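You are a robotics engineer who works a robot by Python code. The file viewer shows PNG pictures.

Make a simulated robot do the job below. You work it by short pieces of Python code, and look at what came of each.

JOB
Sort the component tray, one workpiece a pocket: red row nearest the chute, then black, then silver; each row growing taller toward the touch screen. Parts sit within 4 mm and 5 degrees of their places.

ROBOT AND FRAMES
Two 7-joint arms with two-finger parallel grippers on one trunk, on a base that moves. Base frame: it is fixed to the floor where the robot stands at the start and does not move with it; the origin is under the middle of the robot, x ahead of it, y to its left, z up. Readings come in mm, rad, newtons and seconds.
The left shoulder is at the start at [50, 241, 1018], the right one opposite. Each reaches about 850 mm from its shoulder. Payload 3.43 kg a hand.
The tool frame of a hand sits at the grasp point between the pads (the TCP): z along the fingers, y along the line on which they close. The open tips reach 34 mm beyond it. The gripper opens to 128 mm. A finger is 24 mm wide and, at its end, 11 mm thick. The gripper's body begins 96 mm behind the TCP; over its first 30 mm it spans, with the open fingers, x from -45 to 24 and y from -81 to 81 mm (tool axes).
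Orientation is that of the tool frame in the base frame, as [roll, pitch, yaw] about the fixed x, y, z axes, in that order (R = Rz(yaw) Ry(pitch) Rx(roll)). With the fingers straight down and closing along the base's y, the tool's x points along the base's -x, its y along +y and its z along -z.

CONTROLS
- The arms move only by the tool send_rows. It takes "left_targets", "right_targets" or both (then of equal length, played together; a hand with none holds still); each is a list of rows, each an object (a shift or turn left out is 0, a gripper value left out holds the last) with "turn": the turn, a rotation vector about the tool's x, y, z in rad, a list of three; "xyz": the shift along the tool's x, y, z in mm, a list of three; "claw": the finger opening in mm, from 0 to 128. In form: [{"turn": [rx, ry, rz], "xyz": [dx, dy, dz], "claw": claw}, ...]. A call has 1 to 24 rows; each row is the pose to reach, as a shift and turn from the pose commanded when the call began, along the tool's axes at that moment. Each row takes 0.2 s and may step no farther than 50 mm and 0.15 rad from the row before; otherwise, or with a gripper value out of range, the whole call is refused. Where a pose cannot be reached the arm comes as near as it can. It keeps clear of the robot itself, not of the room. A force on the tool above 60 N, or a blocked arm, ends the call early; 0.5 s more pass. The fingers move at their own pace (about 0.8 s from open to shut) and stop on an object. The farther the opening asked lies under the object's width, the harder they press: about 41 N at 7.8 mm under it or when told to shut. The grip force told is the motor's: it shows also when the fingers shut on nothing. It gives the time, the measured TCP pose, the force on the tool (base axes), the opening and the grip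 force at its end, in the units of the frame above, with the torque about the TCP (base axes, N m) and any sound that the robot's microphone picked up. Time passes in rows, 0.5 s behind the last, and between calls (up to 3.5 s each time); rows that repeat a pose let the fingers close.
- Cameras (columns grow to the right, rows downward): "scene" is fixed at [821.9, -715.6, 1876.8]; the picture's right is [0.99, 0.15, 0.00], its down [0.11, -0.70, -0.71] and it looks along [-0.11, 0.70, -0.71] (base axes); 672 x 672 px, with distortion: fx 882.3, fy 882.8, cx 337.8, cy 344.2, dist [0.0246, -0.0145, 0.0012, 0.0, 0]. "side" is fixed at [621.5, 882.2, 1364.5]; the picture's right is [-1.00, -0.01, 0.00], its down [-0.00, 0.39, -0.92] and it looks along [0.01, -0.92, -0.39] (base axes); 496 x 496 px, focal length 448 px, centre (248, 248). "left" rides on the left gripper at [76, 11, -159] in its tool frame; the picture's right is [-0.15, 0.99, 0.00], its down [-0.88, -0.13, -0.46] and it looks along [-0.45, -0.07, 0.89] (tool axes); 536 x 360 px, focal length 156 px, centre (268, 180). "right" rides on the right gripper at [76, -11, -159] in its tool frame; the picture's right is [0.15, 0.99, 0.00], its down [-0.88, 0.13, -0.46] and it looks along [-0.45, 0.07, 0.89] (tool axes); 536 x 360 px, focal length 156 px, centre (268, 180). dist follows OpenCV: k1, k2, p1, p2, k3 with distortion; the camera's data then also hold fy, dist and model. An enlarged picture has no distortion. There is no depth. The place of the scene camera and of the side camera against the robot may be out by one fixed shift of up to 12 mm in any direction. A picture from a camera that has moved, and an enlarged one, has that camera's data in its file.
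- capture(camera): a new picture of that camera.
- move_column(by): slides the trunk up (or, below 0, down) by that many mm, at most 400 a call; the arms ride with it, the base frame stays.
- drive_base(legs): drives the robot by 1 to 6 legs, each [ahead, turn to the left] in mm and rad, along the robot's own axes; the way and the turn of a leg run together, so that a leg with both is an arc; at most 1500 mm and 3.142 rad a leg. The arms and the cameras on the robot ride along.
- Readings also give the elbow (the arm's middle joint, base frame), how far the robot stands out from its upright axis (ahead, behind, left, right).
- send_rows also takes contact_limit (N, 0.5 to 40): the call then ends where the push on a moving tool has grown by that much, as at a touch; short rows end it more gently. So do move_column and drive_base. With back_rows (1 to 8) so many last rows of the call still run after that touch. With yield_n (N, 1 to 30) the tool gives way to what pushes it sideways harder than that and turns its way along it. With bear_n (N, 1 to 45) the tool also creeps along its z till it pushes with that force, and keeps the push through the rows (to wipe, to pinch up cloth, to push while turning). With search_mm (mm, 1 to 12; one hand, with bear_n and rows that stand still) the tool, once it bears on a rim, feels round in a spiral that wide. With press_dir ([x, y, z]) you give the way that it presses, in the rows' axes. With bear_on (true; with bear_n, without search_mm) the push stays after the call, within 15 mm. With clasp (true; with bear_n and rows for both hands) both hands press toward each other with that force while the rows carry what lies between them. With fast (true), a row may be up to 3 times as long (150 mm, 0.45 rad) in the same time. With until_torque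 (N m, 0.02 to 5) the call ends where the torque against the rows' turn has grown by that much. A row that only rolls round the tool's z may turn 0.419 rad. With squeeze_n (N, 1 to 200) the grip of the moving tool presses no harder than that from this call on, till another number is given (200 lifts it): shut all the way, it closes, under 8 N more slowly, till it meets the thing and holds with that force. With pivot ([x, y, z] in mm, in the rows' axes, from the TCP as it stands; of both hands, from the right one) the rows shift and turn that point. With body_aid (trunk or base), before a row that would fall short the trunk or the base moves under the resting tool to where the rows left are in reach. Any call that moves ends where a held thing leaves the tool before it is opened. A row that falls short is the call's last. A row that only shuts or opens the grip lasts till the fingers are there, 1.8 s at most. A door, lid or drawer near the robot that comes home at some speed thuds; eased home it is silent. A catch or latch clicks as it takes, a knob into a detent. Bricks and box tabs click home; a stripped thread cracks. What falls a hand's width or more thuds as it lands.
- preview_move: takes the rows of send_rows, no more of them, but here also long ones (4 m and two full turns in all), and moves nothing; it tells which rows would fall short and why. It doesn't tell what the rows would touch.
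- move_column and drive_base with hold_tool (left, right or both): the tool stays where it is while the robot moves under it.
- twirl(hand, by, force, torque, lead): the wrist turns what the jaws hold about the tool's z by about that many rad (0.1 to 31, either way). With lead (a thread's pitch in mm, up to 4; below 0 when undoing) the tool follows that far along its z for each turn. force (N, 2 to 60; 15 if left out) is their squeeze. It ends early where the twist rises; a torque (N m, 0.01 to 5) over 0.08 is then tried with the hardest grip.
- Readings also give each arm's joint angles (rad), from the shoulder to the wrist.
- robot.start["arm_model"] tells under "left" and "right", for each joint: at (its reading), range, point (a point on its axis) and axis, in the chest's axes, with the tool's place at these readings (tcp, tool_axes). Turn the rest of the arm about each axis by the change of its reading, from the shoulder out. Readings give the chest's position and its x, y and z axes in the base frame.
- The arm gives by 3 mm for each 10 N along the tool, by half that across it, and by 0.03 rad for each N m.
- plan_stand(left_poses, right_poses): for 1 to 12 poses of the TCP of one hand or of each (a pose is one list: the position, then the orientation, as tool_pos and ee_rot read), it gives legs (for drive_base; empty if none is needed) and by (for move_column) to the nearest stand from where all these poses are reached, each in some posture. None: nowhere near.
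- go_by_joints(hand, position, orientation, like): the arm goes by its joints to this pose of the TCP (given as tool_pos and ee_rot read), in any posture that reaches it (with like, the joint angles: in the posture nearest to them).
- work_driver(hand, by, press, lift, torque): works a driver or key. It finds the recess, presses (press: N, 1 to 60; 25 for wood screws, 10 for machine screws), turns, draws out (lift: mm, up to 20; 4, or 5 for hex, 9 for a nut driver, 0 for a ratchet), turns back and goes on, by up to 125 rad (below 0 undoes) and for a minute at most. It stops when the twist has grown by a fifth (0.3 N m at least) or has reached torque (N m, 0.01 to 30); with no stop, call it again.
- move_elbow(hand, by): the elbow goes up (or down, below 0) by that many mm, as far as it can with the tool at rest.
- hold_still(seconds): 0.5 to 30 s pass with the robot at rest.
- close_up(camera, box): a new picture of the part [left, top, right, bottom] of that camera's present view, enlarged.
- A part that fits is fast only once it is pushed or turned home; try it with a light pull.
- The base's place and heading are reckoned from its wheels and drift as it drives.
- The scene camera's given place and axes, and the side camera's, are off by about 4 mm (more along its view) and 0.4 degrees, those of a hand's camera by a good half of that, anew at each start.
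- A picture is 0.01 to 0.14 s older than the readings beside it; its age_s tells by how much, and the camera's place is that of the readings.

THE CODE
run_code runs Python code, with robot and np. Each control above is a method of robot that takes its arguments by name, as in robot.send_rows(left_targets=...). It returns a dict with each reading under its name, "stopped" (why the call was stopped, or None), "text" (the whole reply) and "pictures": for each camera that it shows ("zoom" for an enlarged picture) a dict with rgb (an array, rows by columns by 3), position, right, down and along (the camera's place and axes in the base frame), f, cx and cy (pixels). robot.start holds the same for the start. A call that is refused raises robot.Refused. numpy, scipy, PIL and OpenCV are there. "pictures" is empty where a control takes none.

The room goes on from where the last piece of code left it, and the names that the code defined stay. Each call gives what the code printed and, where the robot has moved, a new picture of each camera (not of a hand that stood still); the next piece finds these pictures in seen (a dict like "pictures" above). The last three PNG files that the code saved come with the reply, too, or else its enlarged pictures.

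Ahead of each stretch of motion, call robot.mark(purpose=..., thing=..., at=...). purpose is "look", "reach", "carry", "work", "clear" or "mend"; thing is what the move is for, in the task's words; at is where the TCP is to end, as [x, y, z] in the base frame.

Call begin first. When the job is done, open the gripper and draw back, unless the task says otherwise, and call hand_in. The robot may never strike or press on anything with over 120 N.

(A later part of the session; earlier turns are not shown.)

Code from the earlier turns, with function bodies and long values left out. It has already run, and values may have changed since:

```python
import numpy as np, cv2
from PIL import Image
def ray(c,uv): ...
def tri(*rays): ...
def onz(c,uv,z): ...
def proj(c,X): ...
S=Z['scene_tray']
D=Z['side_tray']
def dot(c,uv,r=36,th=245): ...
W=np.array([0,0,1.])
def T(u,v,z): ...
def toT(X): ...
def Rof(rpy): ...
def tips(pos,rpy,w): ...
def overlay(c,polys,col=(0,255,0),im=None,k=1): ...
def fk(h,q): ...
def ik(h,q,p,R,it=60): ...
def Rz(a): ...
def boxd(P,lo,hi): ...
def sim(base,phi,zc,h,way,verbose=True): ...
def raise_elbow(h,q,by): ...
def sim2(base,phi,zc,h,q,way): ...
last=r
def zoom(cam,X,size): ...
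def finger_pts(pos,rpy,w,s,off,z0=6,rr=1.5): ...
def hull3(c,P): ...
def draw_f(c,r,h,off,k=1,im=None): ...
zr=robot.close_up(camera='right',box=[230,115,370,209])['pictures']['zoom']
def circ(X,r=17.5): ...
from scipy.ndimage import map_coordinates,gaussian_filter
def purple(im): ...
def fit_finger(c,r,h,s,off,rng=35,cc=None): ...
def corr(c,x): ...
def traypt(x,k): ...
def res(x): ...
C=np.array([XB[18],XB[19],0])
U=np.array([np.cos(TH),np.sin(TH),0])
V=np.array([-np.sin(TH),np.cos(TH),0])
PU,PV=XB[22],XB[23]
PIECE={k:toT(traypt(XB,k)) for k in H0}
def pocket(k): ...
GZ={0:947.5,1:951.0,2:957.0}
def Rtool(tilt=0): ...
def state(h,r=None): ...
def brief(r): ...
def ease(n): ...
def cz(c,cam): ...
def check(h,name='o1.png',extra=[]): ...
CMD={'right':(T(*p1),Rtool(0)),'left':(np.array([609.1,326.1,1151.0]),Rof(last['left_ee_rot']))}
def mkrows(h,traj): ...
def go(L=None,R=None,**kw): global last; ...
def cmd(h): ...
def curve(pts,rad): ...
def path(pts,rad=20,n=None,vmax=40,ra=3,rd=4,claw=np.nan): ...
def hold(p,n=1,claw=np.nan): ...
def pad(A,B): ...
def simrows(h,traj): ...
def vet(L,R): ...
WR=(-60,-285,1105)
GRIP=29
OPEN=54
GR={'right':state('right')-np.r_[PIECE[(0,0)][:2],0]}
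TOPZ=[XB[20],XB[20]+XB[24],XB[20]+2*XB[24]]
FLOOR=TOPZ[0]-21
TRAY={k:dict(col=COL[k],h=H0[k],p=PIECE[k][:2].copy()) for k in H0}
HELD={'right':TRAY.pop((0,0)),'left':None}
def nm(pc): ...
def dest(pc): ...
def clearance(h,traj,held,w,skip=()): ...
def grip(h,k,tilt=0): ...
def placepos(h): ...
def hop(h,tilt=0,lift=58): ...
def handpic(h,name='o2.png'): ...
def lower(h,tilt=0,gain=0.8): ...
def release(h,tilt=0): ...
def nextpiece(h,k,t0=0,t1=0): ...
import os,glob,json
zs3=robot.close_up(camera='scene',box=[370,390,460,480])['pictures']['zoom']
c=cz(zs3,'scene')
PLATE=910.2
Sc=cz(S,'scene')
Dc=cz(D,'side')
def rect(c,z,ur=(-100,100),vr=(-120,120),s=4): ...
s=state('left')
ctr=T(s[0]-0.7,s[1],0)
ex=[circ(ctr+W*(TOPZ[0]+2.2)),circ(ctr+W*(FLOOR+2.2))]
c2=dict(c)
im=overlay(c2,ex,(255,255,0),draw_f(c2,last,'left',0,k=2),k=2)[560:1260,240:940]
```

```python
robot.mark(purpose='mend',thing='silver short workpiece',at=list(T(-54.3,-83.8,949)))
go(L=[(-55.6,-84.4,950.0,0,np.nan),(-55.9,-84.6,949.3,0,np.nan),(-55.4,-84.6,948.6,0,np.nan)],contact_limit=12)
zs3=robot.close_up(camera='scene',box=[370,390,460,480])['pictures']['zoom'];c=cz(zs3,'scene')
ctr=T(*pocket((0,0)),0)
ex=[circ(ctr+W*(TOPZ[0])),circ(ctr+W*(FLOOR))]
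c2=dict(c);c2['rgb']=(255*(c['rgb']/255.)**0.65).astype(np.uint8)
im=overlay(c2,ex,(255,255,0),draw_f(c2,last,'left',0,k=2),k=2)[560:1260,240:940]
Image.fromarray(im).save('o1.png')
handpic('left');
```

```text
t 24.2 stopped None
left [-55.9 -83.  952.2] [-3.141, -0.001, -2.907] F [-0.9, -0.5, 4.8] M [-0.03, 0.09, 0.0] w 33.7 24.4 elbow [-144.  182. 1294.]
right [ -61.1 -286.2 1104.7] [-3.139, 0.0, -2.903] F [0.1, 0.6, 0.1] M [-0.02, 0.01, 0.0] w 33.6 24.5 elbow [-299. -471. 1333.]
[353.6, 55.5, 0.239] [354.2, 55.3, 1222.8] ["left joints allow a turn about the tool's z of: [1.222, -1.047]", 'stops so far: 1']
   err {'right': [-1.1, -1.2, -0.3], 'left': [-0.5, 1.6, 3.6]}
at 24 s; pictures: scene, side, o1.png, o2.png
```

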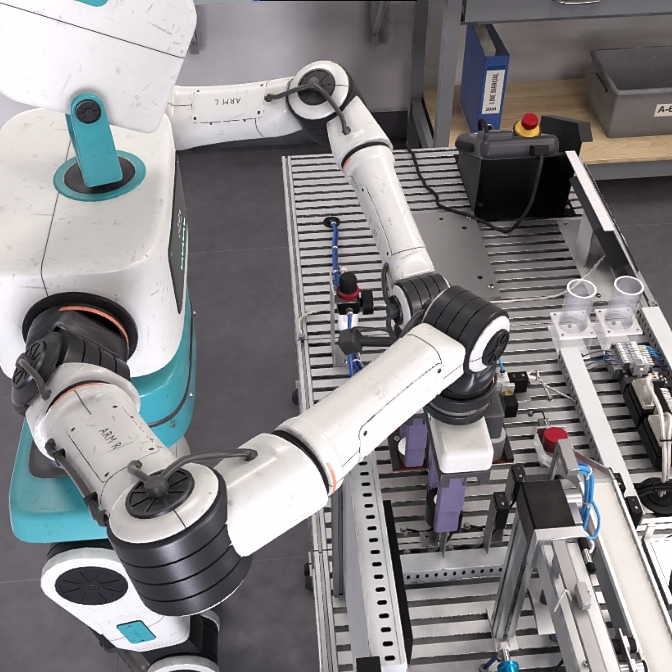

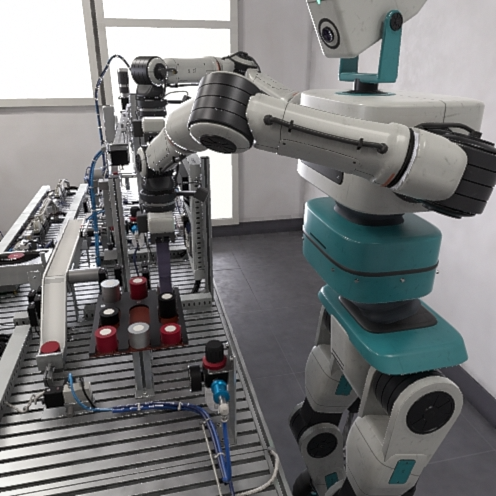

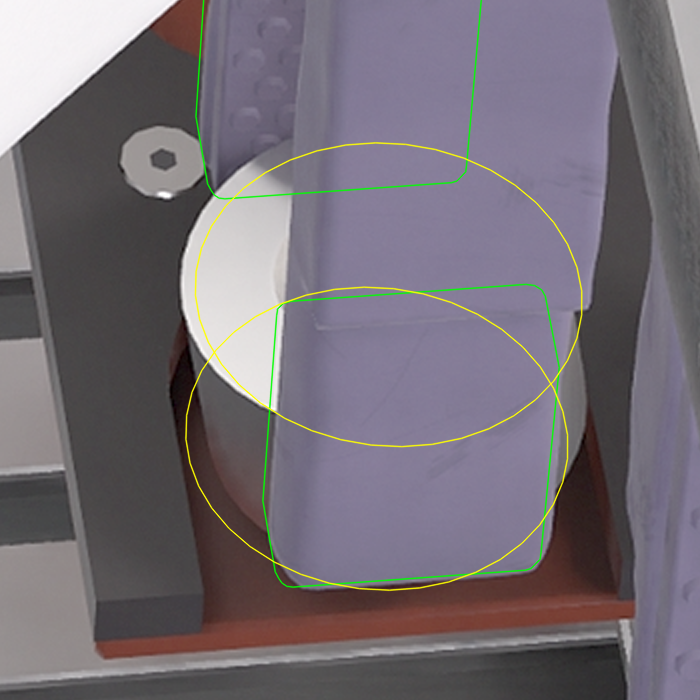

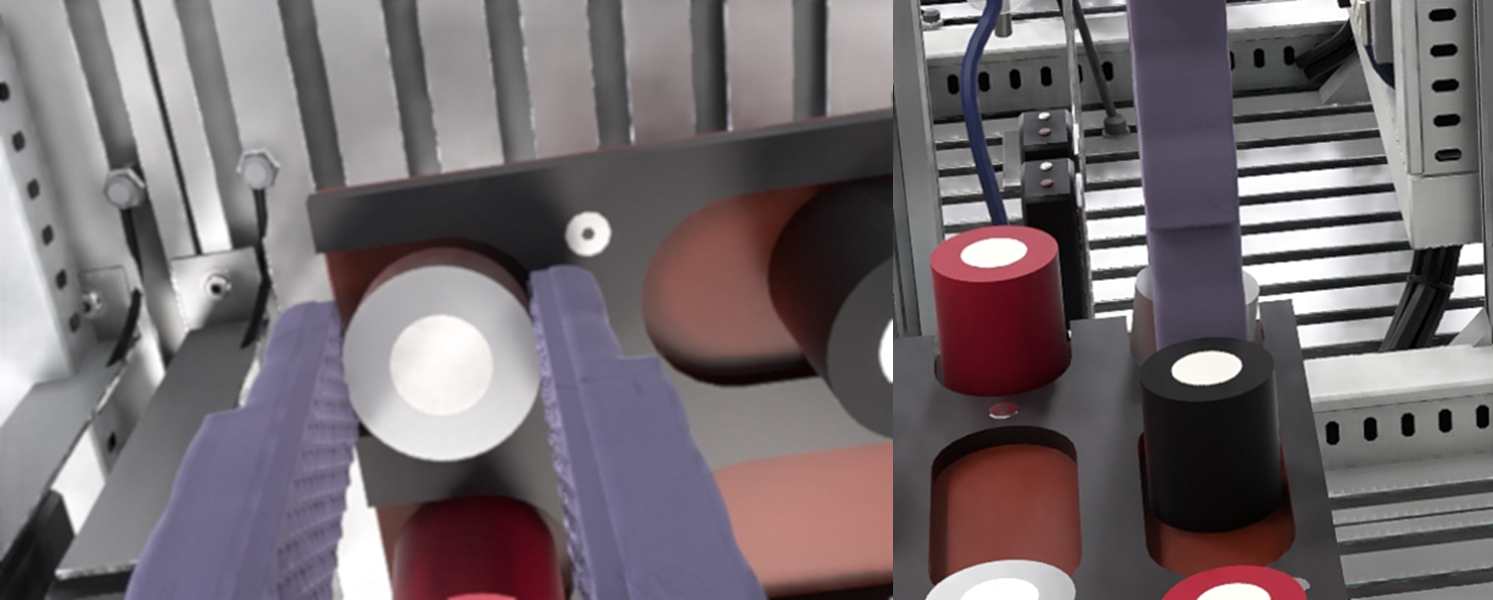

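```python
robot.mark(purpose='mend',thing='silver short workpiece',at=list(T(-56.6,-83.7,949)))
go(L=[(-55.8,-84.3,952.5,0,np.nan),(-56.9,-83.8,952.5,0,np.nan),(-56.9,-83.7,950.2,0,np.nan),(-56.3,-83.7,948.6,0,np.nan)],contact_limit=12)
zs3=robot.close_up(camera='scene',box=[370,390,460,480])['pictures']['zoom'];c=cz(zs3,'scene')
c2=dict(c);c2['rgb']=(255*(c['rgb']/255.)**0.65).astype(np.uint8)
im=overlay(c2,ex,(255,255,0),k=2)[560:1260,240:940]
Image.fromarray(im).save('o1.png')
handpic('left');
print(sorted(os.listdir('pics'))[-30:])
```

```text
t 25.3 stopped None
left [-56.1 -82.8 952.4] [3.141, 0.0, -2.907] F [0.3, 1.1, 1.6] M [0.05, 0.03, -0.03] w 33.7 24.2 elbow [-144.  182. 1294.]
right [ -60.9 -286.  1104.7] [-3.139, 0.0, -2.903] F [-0.1, -0.4, -0.1] M [-0.02, 0.04, 0.03] w 33.6 24.2 elbow [-299. -471. 1333.]
[353.6, 55.6, 0.239] [354.3, 55.5, 1222.8] ["left joints allow a turn about the tool's z of: [1.222, -1.047]", 'stops so far: 1']
   err {'right': [-0.9, -1.0, -0.3], 'left': [0.2, 0.9, 3.8]}
['058_scene.json', '058_scene.png', '058_side.json', '058_side.png', '059_zoom.json', '059_zoom.png', '060_zoom.json', '060_zoom.png', '061_zoom.json', '061_zoom.png', '063_zoom.json', '063_zoom.png', '064_zoom.json', '064_zoom.png', '065_zoom.json', '065_zoom.png', '066_left.json', '066_left.png', '066_right.json', '066_right.png', '066_scene.json', '066_scene.png', '066_side.json', '066_side.png', '068_zoom.json', '068_zoom.png', '069_zoom.json', '069_zoom.png', '070_zoom.json', '070_zoom.png']
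at 25 s; pictures: scene, side, o1.png, o2.png
```

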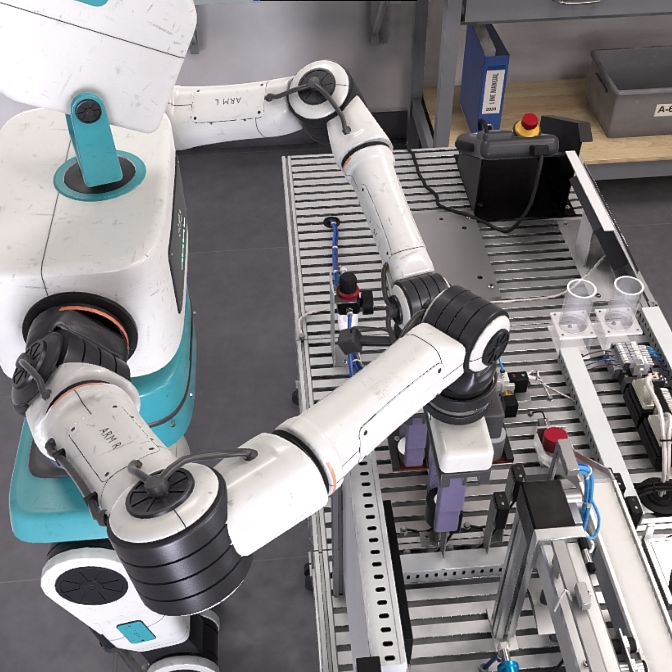

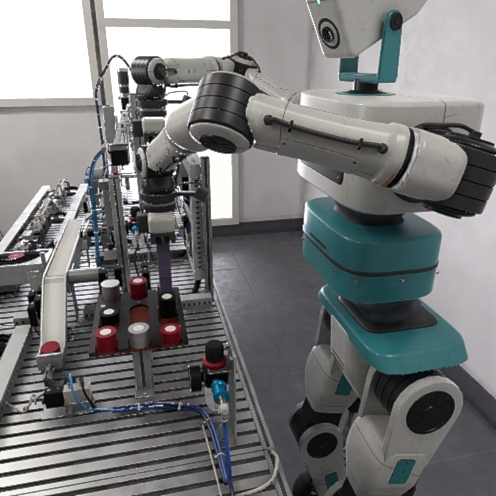

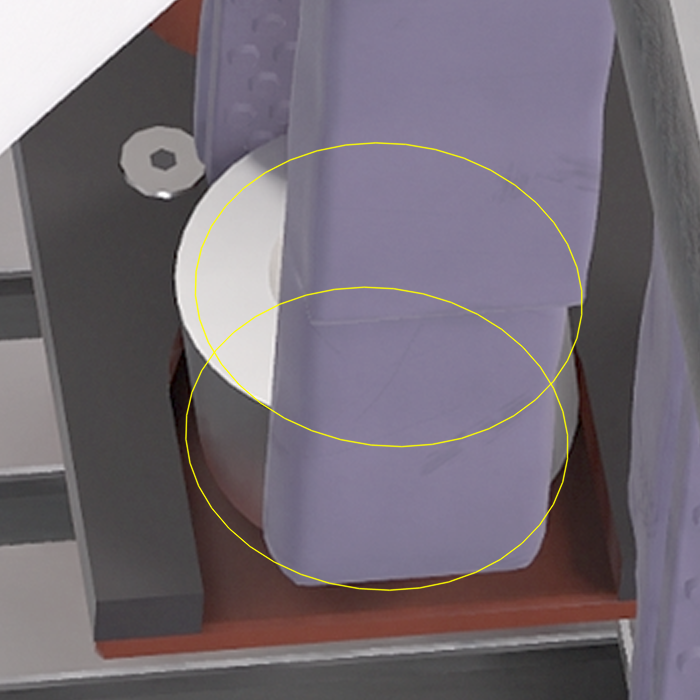

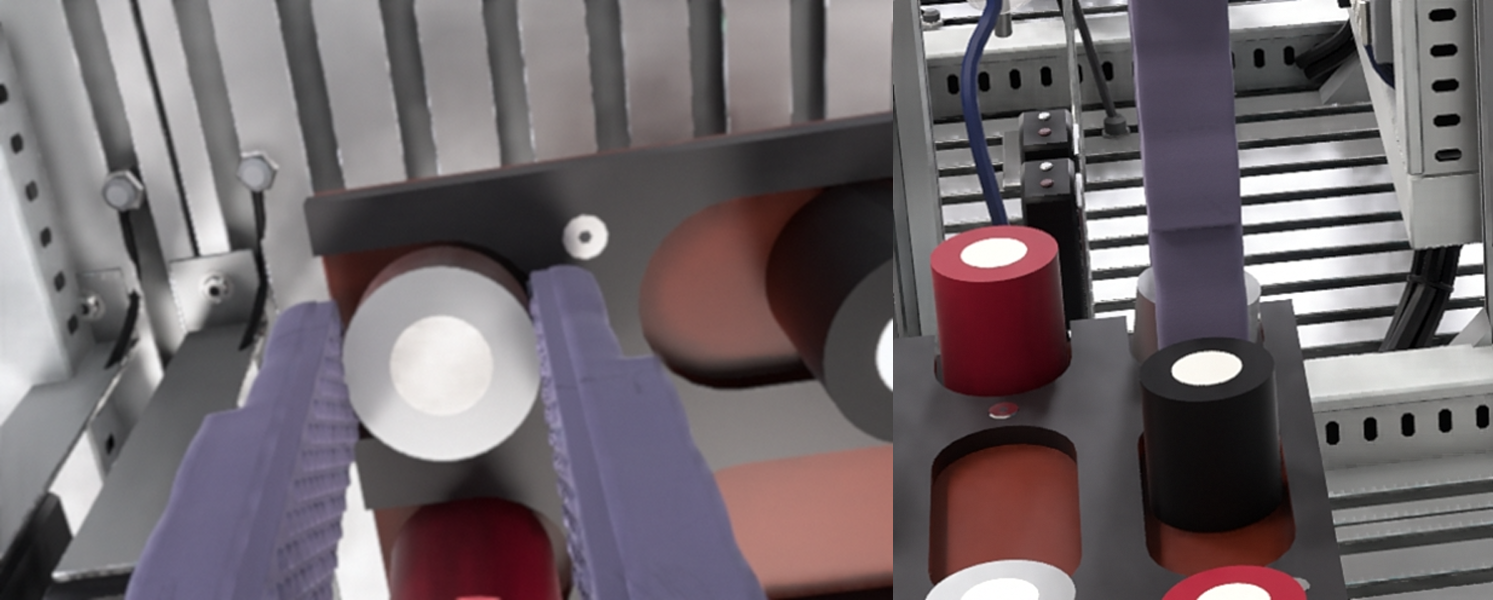

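```python
robot.mark(purpose='carry',thing='silver short workpiece',at=list(T(-56.4,-83.7,946.6)))
go(L=[(-56.4,-83.7,946.6,0,np.nan),(-56.4,-83.7,946.6,0,OPEN)])
pc=HELD['left'];pc['p']=pocket((0,0));TRAY[(0,0)]=pc;HELD['left']=None
zs3=robot.close_up(camera='scene',box=[370,390,460,480])['pictures']['zoom'];c=cz(zs3,'scene')
c2=dict(c);c2['rgb']=(255*(c['rgb']/255.)**0.65).astype(np.uint8)
im=overlay(c2,ex,(255,255,0),draw_f(c2,last,'left',0,k=2),k=2)[560:1260,240:940]
Image.fromarray(im).save('o1.png')
zl4,_=handpic('left');
```

```text
t 26.1 stopped None
left [-57.  -83.  946.4] [3.141, -0.001, -2.907] F [0.3, -0.1, -1.2] M [-0.04, 0.01, -0.01] w 53.6 0.0 elbow [-143.  181. 1292.]
right [ -60.9 -286.2 1104.5] [-3.139, 0.0, -2.903] F [0.2, 0.7, 0.0] M [0.02, -0.01, -0.01] w 33.6 24.0 elbow [-299. -471. 1333.]
[353.6, 55.5, 0.239] [354.2, 54.5, 1223.8] ["left joints allow a turn about the tool's z of: [1.222, -1.047]", 'stops so far: 1']
   err {'right': [-0.9, -1.2, -0.5], 'left': [-0.6, 0.7, -0.2]}
at 26 s; pictures: scene, left, side, o1.png, o2.png
```

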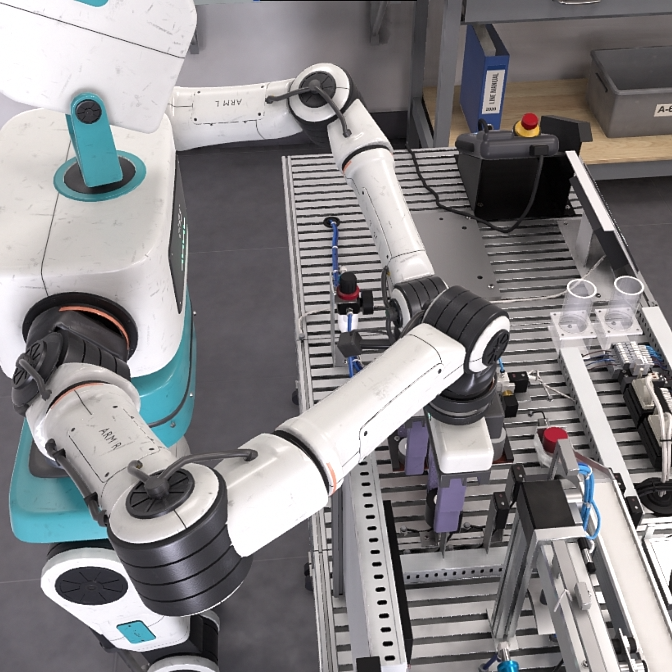

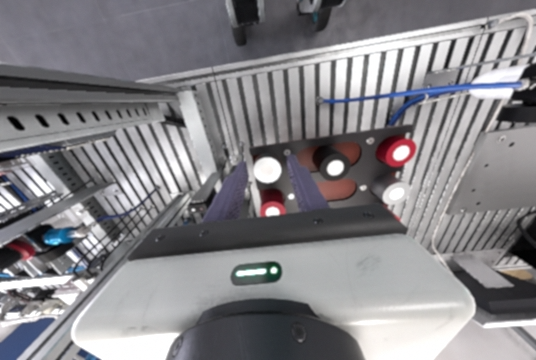

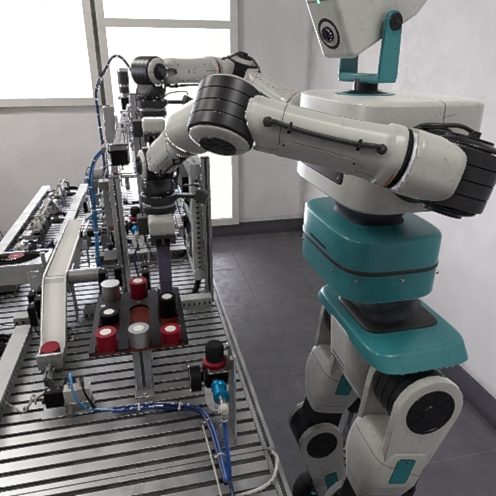

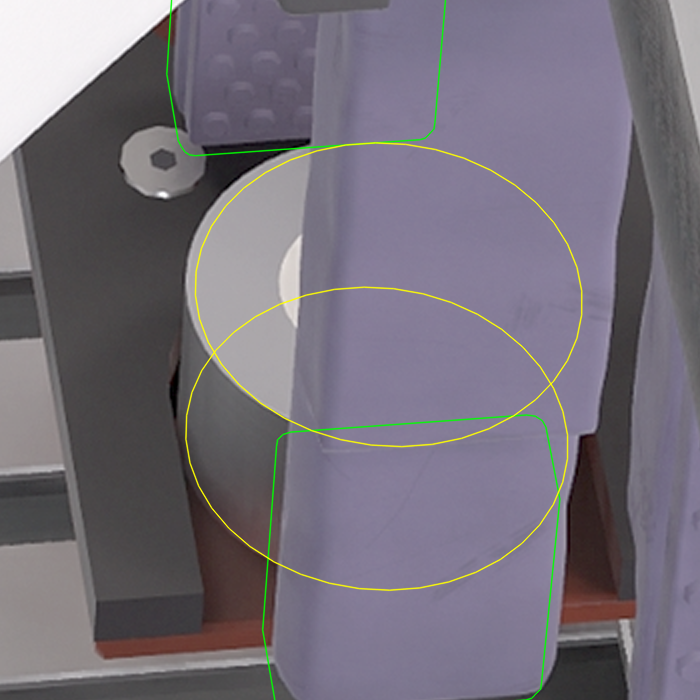

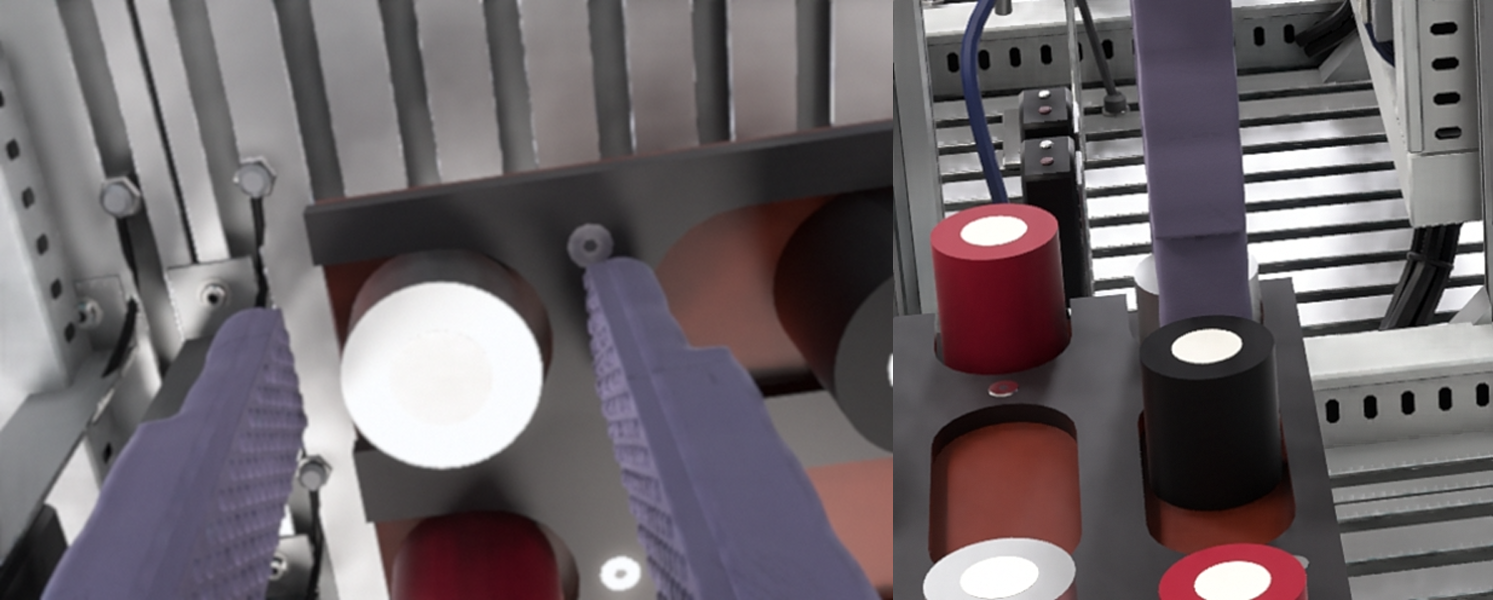

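```python
def load(n):
    j=json.load(open(f'pics/{n}.json'));j={k:(np.array(v) if isinstance(v,list) else v) for k,v in j.items()}
    j['rgb']=np.array(Image.open(f'pics/{n}.png').convert('RGB'));return j
for f in sorted(glob.glob('pics/*zoom.json')):
    n=os.path.basename(f)[:-5]
    if int(n[:3])>36:
        j=load(n);print(n,toT(j['position']).round(1),j['f'],j['cx'],j['cy'])
SCREW={}
for p in [(92.5,238),(290.5,224),(487,210.5),(134.5,475.5)]:
    print(toT(onz(Sc,p,PLATE)).round(1))
for p in [(181,73),(383,102.5),(160,199),(142.5,303.5),(311.5,324)]:
    print(toT(onz(cz(zr,'right'),p,PLATE)).round(1))
```

```text
037_zoom [ -24.4  771.6 1364.5] 2646.7 206.7 194.9
038_zoom [-127.4  -82.  1222.3] 596.2 145.5 248.9
040_zoom [-206.9 -828.4 1876.8] 5295.3 -103.1 -285.9
041_zoom [ -24.4  771.6 1364.5] 2711.3 762.1 18.1
042_zoom [-130.9  -93.3 1107.9] 695.6 268.0 314.0
046_zoom [-206.9 -828.4 1876.8] 5295.3 -265.0 -16.3
047_zoom [ -24.4  771.6 1364.5] 2711.3 907.3 -108.9
048_zoom [ -77.2    4.6 1107.1] 695.6 268.0 314.0
052_zoom [-128.9  -70.8 1121.3] 695.6 268.0 269.3
053_zoom [ -24.4  771.6 1364.5] 2711.3 762.1 36.3
056_zoom [-131.4  -71.2 1112.7] 695.6 268.0 269.3
057_zoom [ -24.4  771.6 1364.5] 2711.3 762.1 6.0
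059_zoom [-131.4  -71.2 1112.7] 927.5 178.7 269.3
060_zoom [-206.9 -828.4 1876.8] 6595.0 -240.8 -341.6
061_zoom [-136.5 -297.6 1262.1] 927.5 -309.7 328.9
063_zoom [-206.9 -828.4 1876.8] 6595.0 -240.8 -341.6
064_zoom [-131.8  -71.6 1111.1] 695.6 268.0 269.3
065_zoom [ -24.4  771.6 1364.5] 2711.3 750.0 12.1
068_zoom [-206.9 -828.4 1876.8] 6595.0 -240.8 -341.6
069_zoom [-131.4  -72.2 1110.8] 695.6 268.0 269.3
070_zoom [ -24.4  771.6 1364.5] 2711.3 750.0 12.1
073_zoom [-206.9 -828.4 1876.8] 6595.0 -240.8 -341.6
074_zoom [-132.   -72.  1105.6] 695.6 268.0 269.3
075_zoom [ -24.4  771.6 1364.5] 2711.3 750.0 -6.0
[-70.2  53.8 910.2]
[  0.   53.7 910.2]
[ 70.1  53.5 910.2]
[-70.2 -53.8 910.2]
[-70.  -53.9 910.2]
[-70.2  53.6 910.2]
[  0.2 -53.8 910.2]
[ 70.6 -53.8 910.2]
[ 70.6  53.9 910.2]
at 26 s; pictures: none, as the robot has not moved
```

```python
SCREWS=[(u,v) for u in(-70.2,0,70.2) for v in(-53.8,53.8)]
def fitcirc(c,ctr,radii,rng=4,signed=False):
    g=gaussian_filter(np.sqrt(c['rgb'].astype(float)),(0.8,0.8,0));an=np.linspace(0,2*np.pi,48,endpoint=False)
    ring=np.stack([np.cos(an),np.sin(an),0*an],1);best=np.zeros(2)
    for rg,stp in((rng,0.4),(0.5,0.05)):
        a=np.arange(-rg,rg+1e-6,stp);du,dv=np.meshgrid(a+best[0],a+best[1]);sc_=0
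        Cc=T(*ctr)+du[...,None,None]*U+dv[...,None,None]*V
        for r_ in radii:
            val=[]
            for dr in(-0.4,0.4):
                p=proj(c,Cc+(r_+dr)*ring)-0.5
                val.append(np.stack([map_coordinates(g[...,k],[p[...,1],p[...,0]],order=1,mode='nearest') for k in range(3)],-1))
            d=(val[0]-val[1]).mean(-1) if signed else np.abs(val[0]-val[1]).mean(-1)
            sc_=sc_+(np.sign(d)*np.sqrt(abs(d))).mean(-1)
        i=np.unravel_index(sc_.argmax(),sc_.shape);best=np.array([du[i],dv[i]])
    return best,sc_.max()/len(radii)
def inview(c,X,m=15):
    p=proj(c,X);H_,W_=c['rgb'].shape[:2];return m<p[0]<W_-m and m<p[1]<H_-m
for n,ctr in [('048_zoom',PIECE[(1,1)]),('052_zoom',(-54.25,-83.7,TOPZ[0]+12)),('074_zoom',(-54.25,-83.7,TOPZ[0])),('042_zoom',PIECE[(0,0)])]:
    c=load(n)
    if n=='042_zoom':c=cz(c,'right')
    print(n,'piece',fitcirc(c,ctr,[17.4]))
    for s in SCREWS:
        if inview(c,T(*s,PLATE)):print('   screw',s,fitcirc(c,(*s,PLATE),[3.9],signed=True))
    for k in[(0,1),(1,0)]:
        if inview(c,T(*PIECE[k])):print('   dot',k,fitcirc(c,PIECE[k],[9.1],signed=True))
def finger_u(c,pos,R,w):
    # u of the near (+v) finger from the side camera
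    pm=purple(c['rgb']);out=[]
    for zz in np.arange(-6,30,1.0):
        xs=np.arange(-20,20.01,.1)
        P=pos+np.stack([xs,0*xs+w/2+5.5,0*xs+zz],1)@R.T;p=proj(c,P)-0.5
        m=map_coordinates(pm,[p[:,1],p[:,0]],order=1)
        if 22<m.sum()*.1<28:out.append((zz,-(m*xs).sum()/m.sum(),m.sum()*.1))
    return np.array(out)
for n,p,w in [('047_zoom',(-1.16,-8.7,948.5),54),('053_zoom',(-54.25,-83.7,961),34),('057_zoom',(-54.25,-83.7,951),34),('065_zoom',(-54.25,-83.7,951),34),('070_zoom',(-54.25,-83.7,951),34),('075_zoom',(-54.25,-83.7,947),54),('041_zoom',(-54.25,-83.7,950),54)]:
    o=finger_u(cz(load(n),'side'),T(*p),Rtool(0),w);print(n,len(o),np.median(o,0).round(2),o[::4,1].round(1))
```

```text
048_zoom piece (array([ 1.35, -1.45]), np.float64(1.9549624934136791))
   screw (-70.2, -53.8) (array([3.5, 0.1]), np.float64(2.1384642942113588))
   screw (0, -53.8) (array([ 1.45, -0.5 ]), np.float64(1.251325791028629))
   screw (0, 53.8) (array([ 2. , -3.2]), np.float64(1.7390086724272036))
   dot (0, 1) (array([ 2.85, -1.4 ]), np.float64(2.5866535398314703))
052_zoom piece (array([2.8, 0.3]), np.float64(1.817115380855374))
   screw (-70.2, -53.8) (array([ 1.4, -1. ]), np.float64(2.0509651527102446))
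   screw (0, -53.8) (array([0.85, 1.8 ]), np.float64(0.19216352907237333))
074_zoom piece (array([-0.25, -0.5 ]), np.float64(1.9074533429235128))
   screw (-70.2, -53.8) (array([ 1.3, -2.2]), np.float64(1.2678760744383506))
   screw (0, -53.8) (array([-0.4 , -2.45]), np.float64(1.5700088161129326))
042_zoom piece (array([-1.2 ,  0.85]), np.float64(1.212067076479822))
   screw (-70.2, -53.8) (array([-1.15,  0.75]), np.float64(1.8639941492119894))
047_zoom 36 [11.5  -0.32 24.81] [-0.9 -0.6 -0.3 -0.3 -0.3 -0.3 -0.3 -0.3 -0.4]
053_zoom 36 [11.5   1.7  24.63] [1.8 1.7 1.8 1.7 1.7 1.7 1.7 1.7 1.7]
057_zoom 35 [11.    0.14 24.7 ] [0.2 0.2 0.2 0.  0.2 0.1 0.1 0.1 0.1]
065_zoom 35 [11.   -0.86 24.67] [-0.9 -0.7 -0.8 -0.9 -0.9 -0.8 -0.9 -1.  -0.9]
070_zoom 35 [11.   -1.37 24.74] [-1.3 -1.2 -1.3 -1.4 -1.3 -1.3 -1.4 -1.4 -1.4]
075_zoom 26 [ 6.5  -1.68 24.5 ] [-1.5 -1.4 -1.7 -1.7 -1.7 -1.7 -1.6]
041_zoom 29 [ 8.    0.68 25.25] [0.7 0.6 0.7 0.7 0.6 0.9 0.6 0.8]
at 26 s; pictures: none, as the robot has not moved
```

```python
WL=(-135,290,1070)
GR['right']=np.array([0.68,0,951.0])
def pocket(k): return np.array([(k[0]-1)*PU,(k[1]-1)*(PV+0.3)])
def seen_u(h):
    pos,R=CMD[h]
    c=cz(zoom('side',pos+[12,0,-25],82),'side');o=finger_u(c,pos,R,last[h+'_width'])
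    assert len(o)>15,len(o)
    d=np.median(o[:,1]);print('   seen u - commanded',d.round(2),'n',len(o),'spread',o[:,1].std().round(2));return cmd(h)[0]+d
def grip(h,k,tilt=0):
    pc=TRAY[k];u0=seen_u(h);robot.mark(purpose='reach',thing=nm(pc),at=list(CMD[h][0]))
    ok=go(**{h[0].upper():hold([*cmd(h),tilt],1,GRIP)})
    assert ok and 31<last[h+'_width']<36.5 and last[h+'_gripper_force']>12
    HELD[h]=TRAY.pop(k);GR[h]=np.array([u0-pc['p'][0],0,cmd(h)[2]])
    u1=seen_u(h)
    GR[h][0]=(u0+u1)/2-pc['p'][0];print('   grasp',GR[h].round(2))
def hop(h,tilt=0,lift=58):
    a=cmd(h);b=placepos(h);b[:2]+=0.5*np.sign(b-a)[:2]*(abs(b-a)[:2]>10);z=b[2]+lift
    tr=path([[*a,tilt],[a[0],a[1],z,tilt],[b[0],b[1],z,tilt],[b[0],b[1],b[2]+12,tilt]],[(28,25),(25,28)],vmax=30)
    simrows(h,tr);assert clearance(h,tr,True,34)>6
    robot.mark(purpose='carry',thing=nm(HELD[h]),at=list(T(*b)))
    assert go(**{h[0].upper():tr})
def change_to_right():
    a=cmd('left');b=placepos('right');b[:2]+=0.5*np.sign(b-WR)[:2]
    L=path([a,(a[0],a[1],1050),WL],[(60,70)])
    R=hold(WR,2)+path([WR,(WR[0],-150,1100),(b[0],b[1],1040),(b[0],b[1],b[2]+12)],[(50,50),(50,45)])
    L,R=pad(L,R);vet(L,R);assert clearance('left',L,True,34)>6 and clearance('right',R,True,34)>6
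    robot.mark(purpose='carry',thing=nm(HELD['right']),at=list(T(*b)))
    assert go(L=L,R=R)
nextpiece('left',(0,1));grip('left',(0,1));change_to_right()
print('piece off',seen_u('right')-placepos('right')[0])
zh,zsd=handpic('right');
```

```text
left 9 rows; ik err 0.0001 limit margin 0.17 board 146.0 q end [ 1.93  0.01 -2.09  1.54 -1.15  1.1  -1.81]
left least gap to other pieces 6.3
t 28.2 stopped None
left [-53.9  -2.5 958.8] [3.141, -0.001, -2.905] F [0.2, 0.0, 0.5] M [0.01, 0.0, 0.01] w 53.6 0.1 elbow [-135.  258. 1323.]
right [ -60.1 -287.5 1103.8] [-3.139, 0.0, -2.903] F [0.1, 0.2, -0.6] M [0.01, -0.01, 0.01] w 33.6 23.9 elbow [-301. -469. 1333.]
[353.6, 55.6, 0.239] [353.3, 55.0, 1224.7] ["left joints allow a turn about the tool's z of: [1.222, -2.793]", 'stops so far: 1']
   err {'right': [-0.1, -2.5, -1.2], 'left': [0.5, 0.5, 0.8]}
   seen u - commanded -0.65 n 36 spread 0.06
t 29.2 stopped None
left [-53.8  -2.5 958.9] [3.141, 0.0, -2.905] F [-0.6, -0.3, -0.2] M [0.04, 0.0, -0.01] w 34.0 24.0 elbow [-135.  258. 1323.]
right [ -60.2 -287.4 1103.8] [-3.139, 0.0, -2.903] F [0.0, 0.3, -0.3] M [0.01, -0.02, 0.0] w 33.6 23.7 elbow [-301. -469. 1333.]
[353.6, 55.6, 0.239] [353.3, 54.9, 1224.6] ["left joints allow a turn about the tool's z of: [1.222, -2.793]", 'stops so far: 1']
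   err {'right': [-0.2, -2.4, -1.2], 'left': [0.6, 0.5, 0.9]}
   seen u - commanded -0.44 n 36 spread 0.08
   grasp [ -0.55   0.   958.  ]
left 15 rows; ik err 0.0001 limit margin 0.29 board 220.0 q end [ 2.4   1.05 -2.21  2.22 -1.2   1.43 -2.13]
right 15 rows; ik err 0.0001 limit margin 0.43 board 73.0 q end [ 1.88  0.17 -2.09  1.46 -1.18  1.17 -2.01]
arm gap [282. 282. 280. 285. 289. 289. 290. 295. 304. 311. 311. 316. 320. 320. 320.]
left least gap to other pieces 35.3
right least gap to other pieces 18.3
t 32.5 stopped None
left [-134.7  291.6 1069.4] [3.141, -0.001, -2.905] F [-1.1, 0.3, -0.6] M [-0.01, 0.0, 0.01] w 34.0 24.7 elbow [-305.  537. 1329.]
right [  0.1   1.2 964.1] [-3.139, 0.0, -2.903] F [-0.4, -1.0, -1.1] M [0.0, 0.0, -0.01] w 33.6 24.0 elbow [-134. -244. 1309.]
[353.6, 55.6, 0.239] [353.9, 54.8, 1222.8] ["left joints allow a turn about the tool's z of: [0.873, -5.236]", "right joints allow a turn about the tool's z of: [5.236, -1.047]", 'stops so far: 1']
   err {'right': [-1.1, 0.7, 1.1], 'left': [0.3, 1.6, -0.6]}
   seen u - commanded -1.86 n 36 spread 0.13
piece off -1.3626454425265657
at 33 s; pictures: scene, right, left, side, o2.png
```

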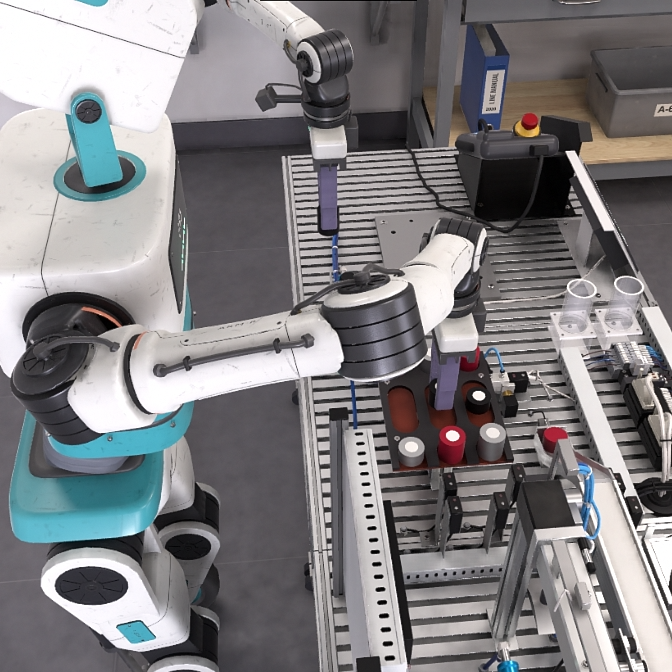

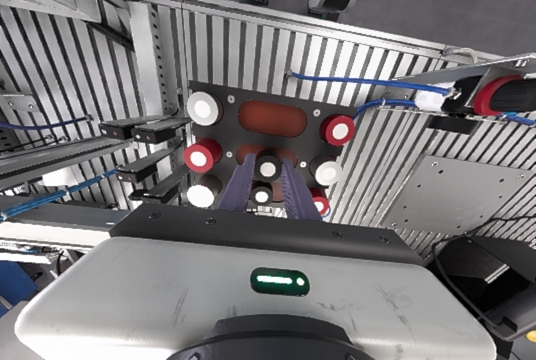

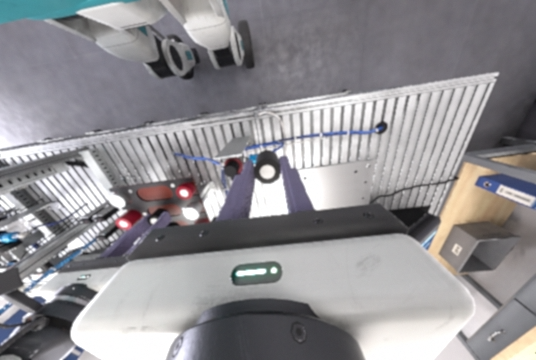

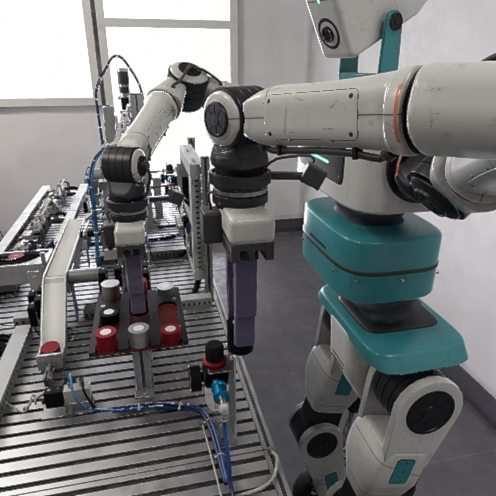

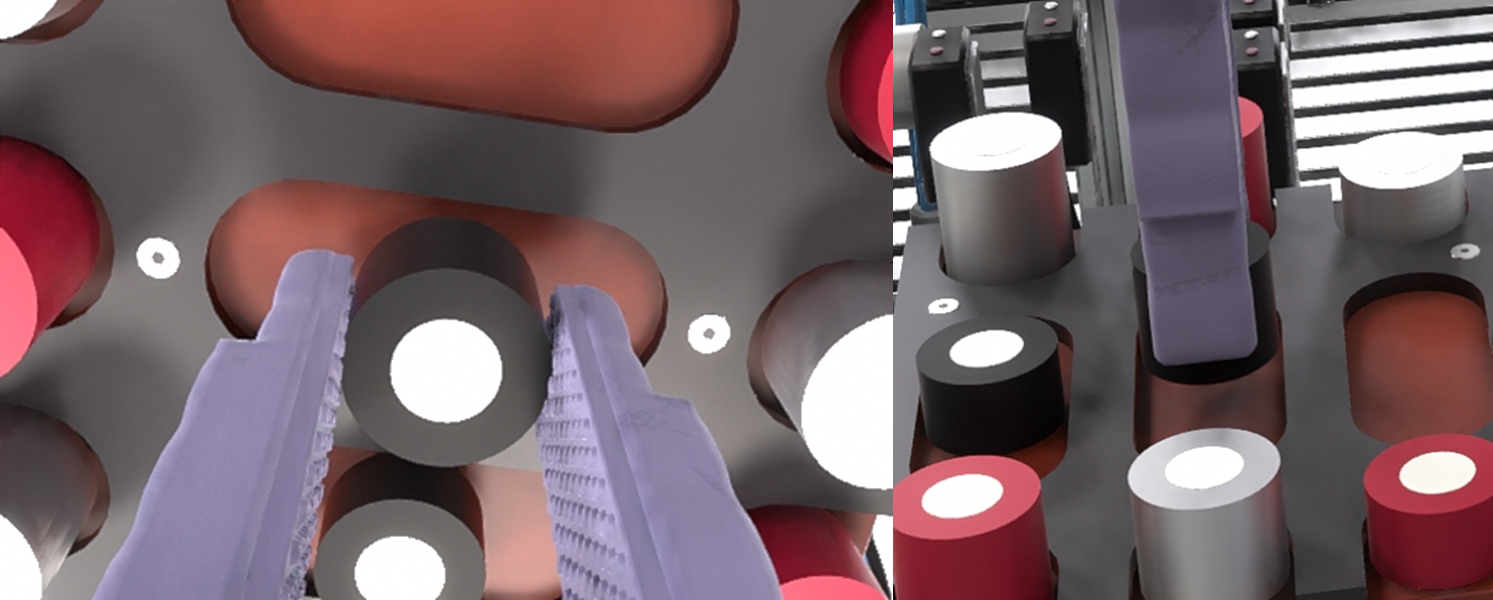

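```python
def outline(h,du=0,dz=12,dv=0,name='o1.png'):
    pc=HELD[h];p=pocket(dest(pc));ctr=T(p[0]+du,p[1]+dv,dz)
    ex=[circ(ctr+W*TOPZ[pc['h']],17.4),circ(ctr+W*FLOOR,17.4)]
    ex2=[np.array([T(p[0]+s*18.9,p[1]-22,PLATE),T(p[0]+s*18.9,p[1]+22,PLATE)]) for s in(-1,1)]
    ims=[]
    for cam,size,k in(('scene',112,2.5),('side',82,3.5)):
        c=cz(zoom(cam,ctr+[12,0,920],size),cam);c['rgb']=(255*(c['rgb']/255.)**0.65).astype(np.uint8)
        im=overlay(c,ex2,(0,255,255),overlay(c,ex,(255,255,0),k=k),k=k);q=(proj(c,ctr+W*918)*k).astype(int)
        ims.append(im[q[1]-330:q[1]+330,q[0]-330:q[0]+330])
    Image.fromarray(np.hstack(ims)).save(name)
outline('right',-1.36,13)
c=cz(zh,'right')
print(fitcirc(c,(0,0,TOPZ[1]+13),[9.1],signed=True),[fitcirc(c,(0,v,PLATE),[3.9],signed=True) for v in(-53.8,53.8)])
```

```text
(array([-0.1 ,  3.05]), np.float64(2.268074788849214)) [(array([0.4 , 1.35]), np.float64(1.9373336152338385)), (array([0.35, 1.7 ]), np.float64(1.742618765565841))]
at 33 s; pictures: o1.png
```

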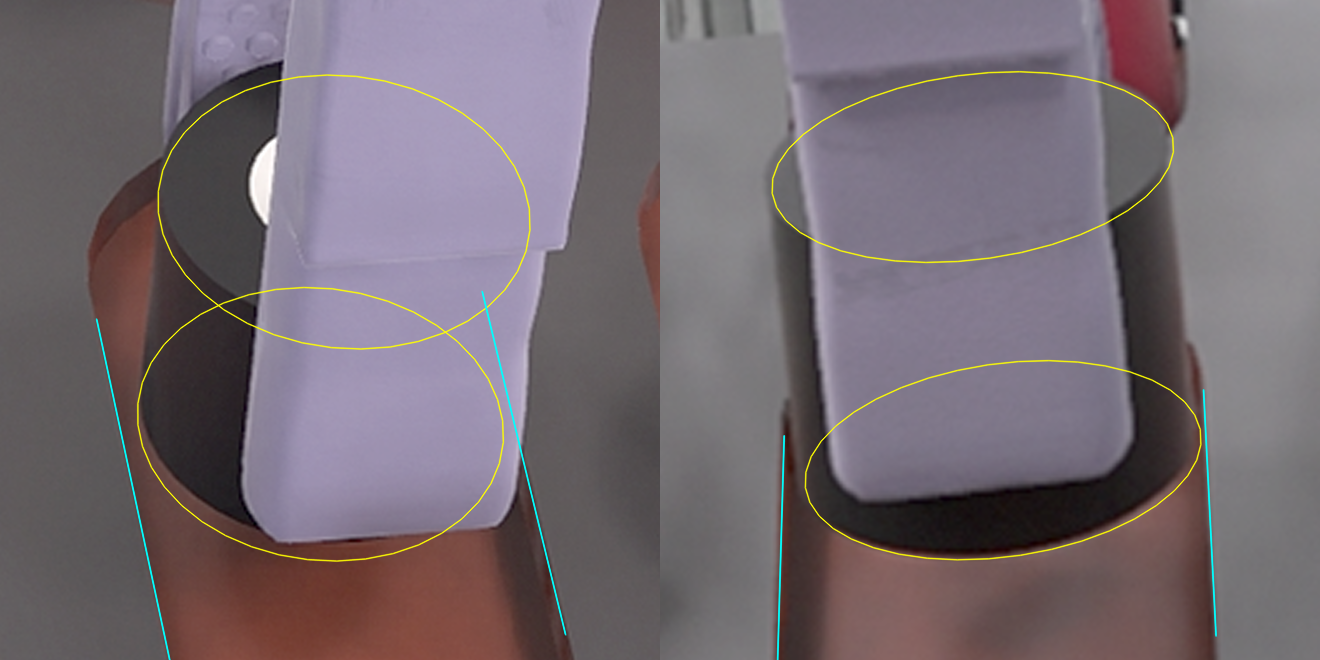

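```python
def lower(h,tilt=0,dv=0,bias=0):
    K=h[0].upper();b=placepos(h);robot.mark(purpose='carry',thing=nm(HELD[h]),at=list(T(*b)))
    du=b[0]-seen_u(h)+bias;a=cmd(h);print('   du',round(du,2))
    if abs(du)>0.6 or abs(dv)>1:
        assert go(**{K:[(a[0]+du,a[1]+dv,a[2]-4.5,tilt,np.nan)]})
        du=b[0]-seen_u(h)+bias;a=cmd(h);dv=0;print('   du',round(du,2))
        if abs(du)>1.1:return False
    dz=b[2]-0.8-a[2]
    ok=go(**{K:[(a[0]+du*.8,a[1]+dv,a[2]+dz*t,tilt,np.nan) for t in(0.25,0.68,1)]},contact_limit=10)
    print('   seated: u off',round(seen_u(h)-b[0],2),'reading',(state(h)-b).round(1))
    return ok
lower('right',dv=-1.7,bias=-0.2)
outline('right',0,0)
```

```text
seen u - commanded -1.87 n 36 spread 0.15
   du 1.17
t 33.2 stopped None
left [-134.8  291.4 1069.5] [3.141, -0.001, -2.905] F [-0.5, 0.4, 0.3] M [0.01, 0.05, -0.03] w 34.0 24.3 elbow [-305.  537. 1329.]
right [  0.9  -1.7 960.2] [-3.139, 0.0, -2.903] F [-0.3, 0.0, 0.1] M [0.0, 0.0, 0.01] w 33.6 24.1 elbow [-133. -247. 1306.]
[353.6, 55.6, 0.239] [353.7, 54.8, 1222.8] ["right joints allow a turn about the tool's z of: [5.236, -1.047]", 'stops so far: 1']
   err {'right': [-1.4, -0.5, 1.7], 'left': [0.2, 1.4, -0.5]}
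   seen u - commanded -1.09 n 36 spread 0.14
   du -0.78
t 34.1 stopped None
left [-134.7  291.4 1069.5] [3.141, -0.001, -2.905] F [0.5, -0.9, 0.4] M [0.0, 0.03, 0.01] w 34.0 24.2 elbow [-305.  537. 1329.]
right [  2.   -1.9 951.6] [-3.139, 0.0, -2.903] F [-0.7, -0.2, -1.0] M [-0.02, -0.01, 0.04] w 33.6 24.4 elbow [-134. -246. 1300.]
[353.6, 55.6, 0.239] [353.8, 54.8, 1222.8] ["right joints allow a turn about the tool's z of: [5.236, -1.047]", 'stops so far: 1']
   err {'right': [0.3, -0.7, 1.4], 'left': [0.3, 1.4, -0.5]}
   seen u - commanded -0.25 n 36 spread 0.17
   seated: u off 0.79 reading [ 1.3 -1.9  0.6]
at 34 s; pictures: scene, right, side, o1.png
```

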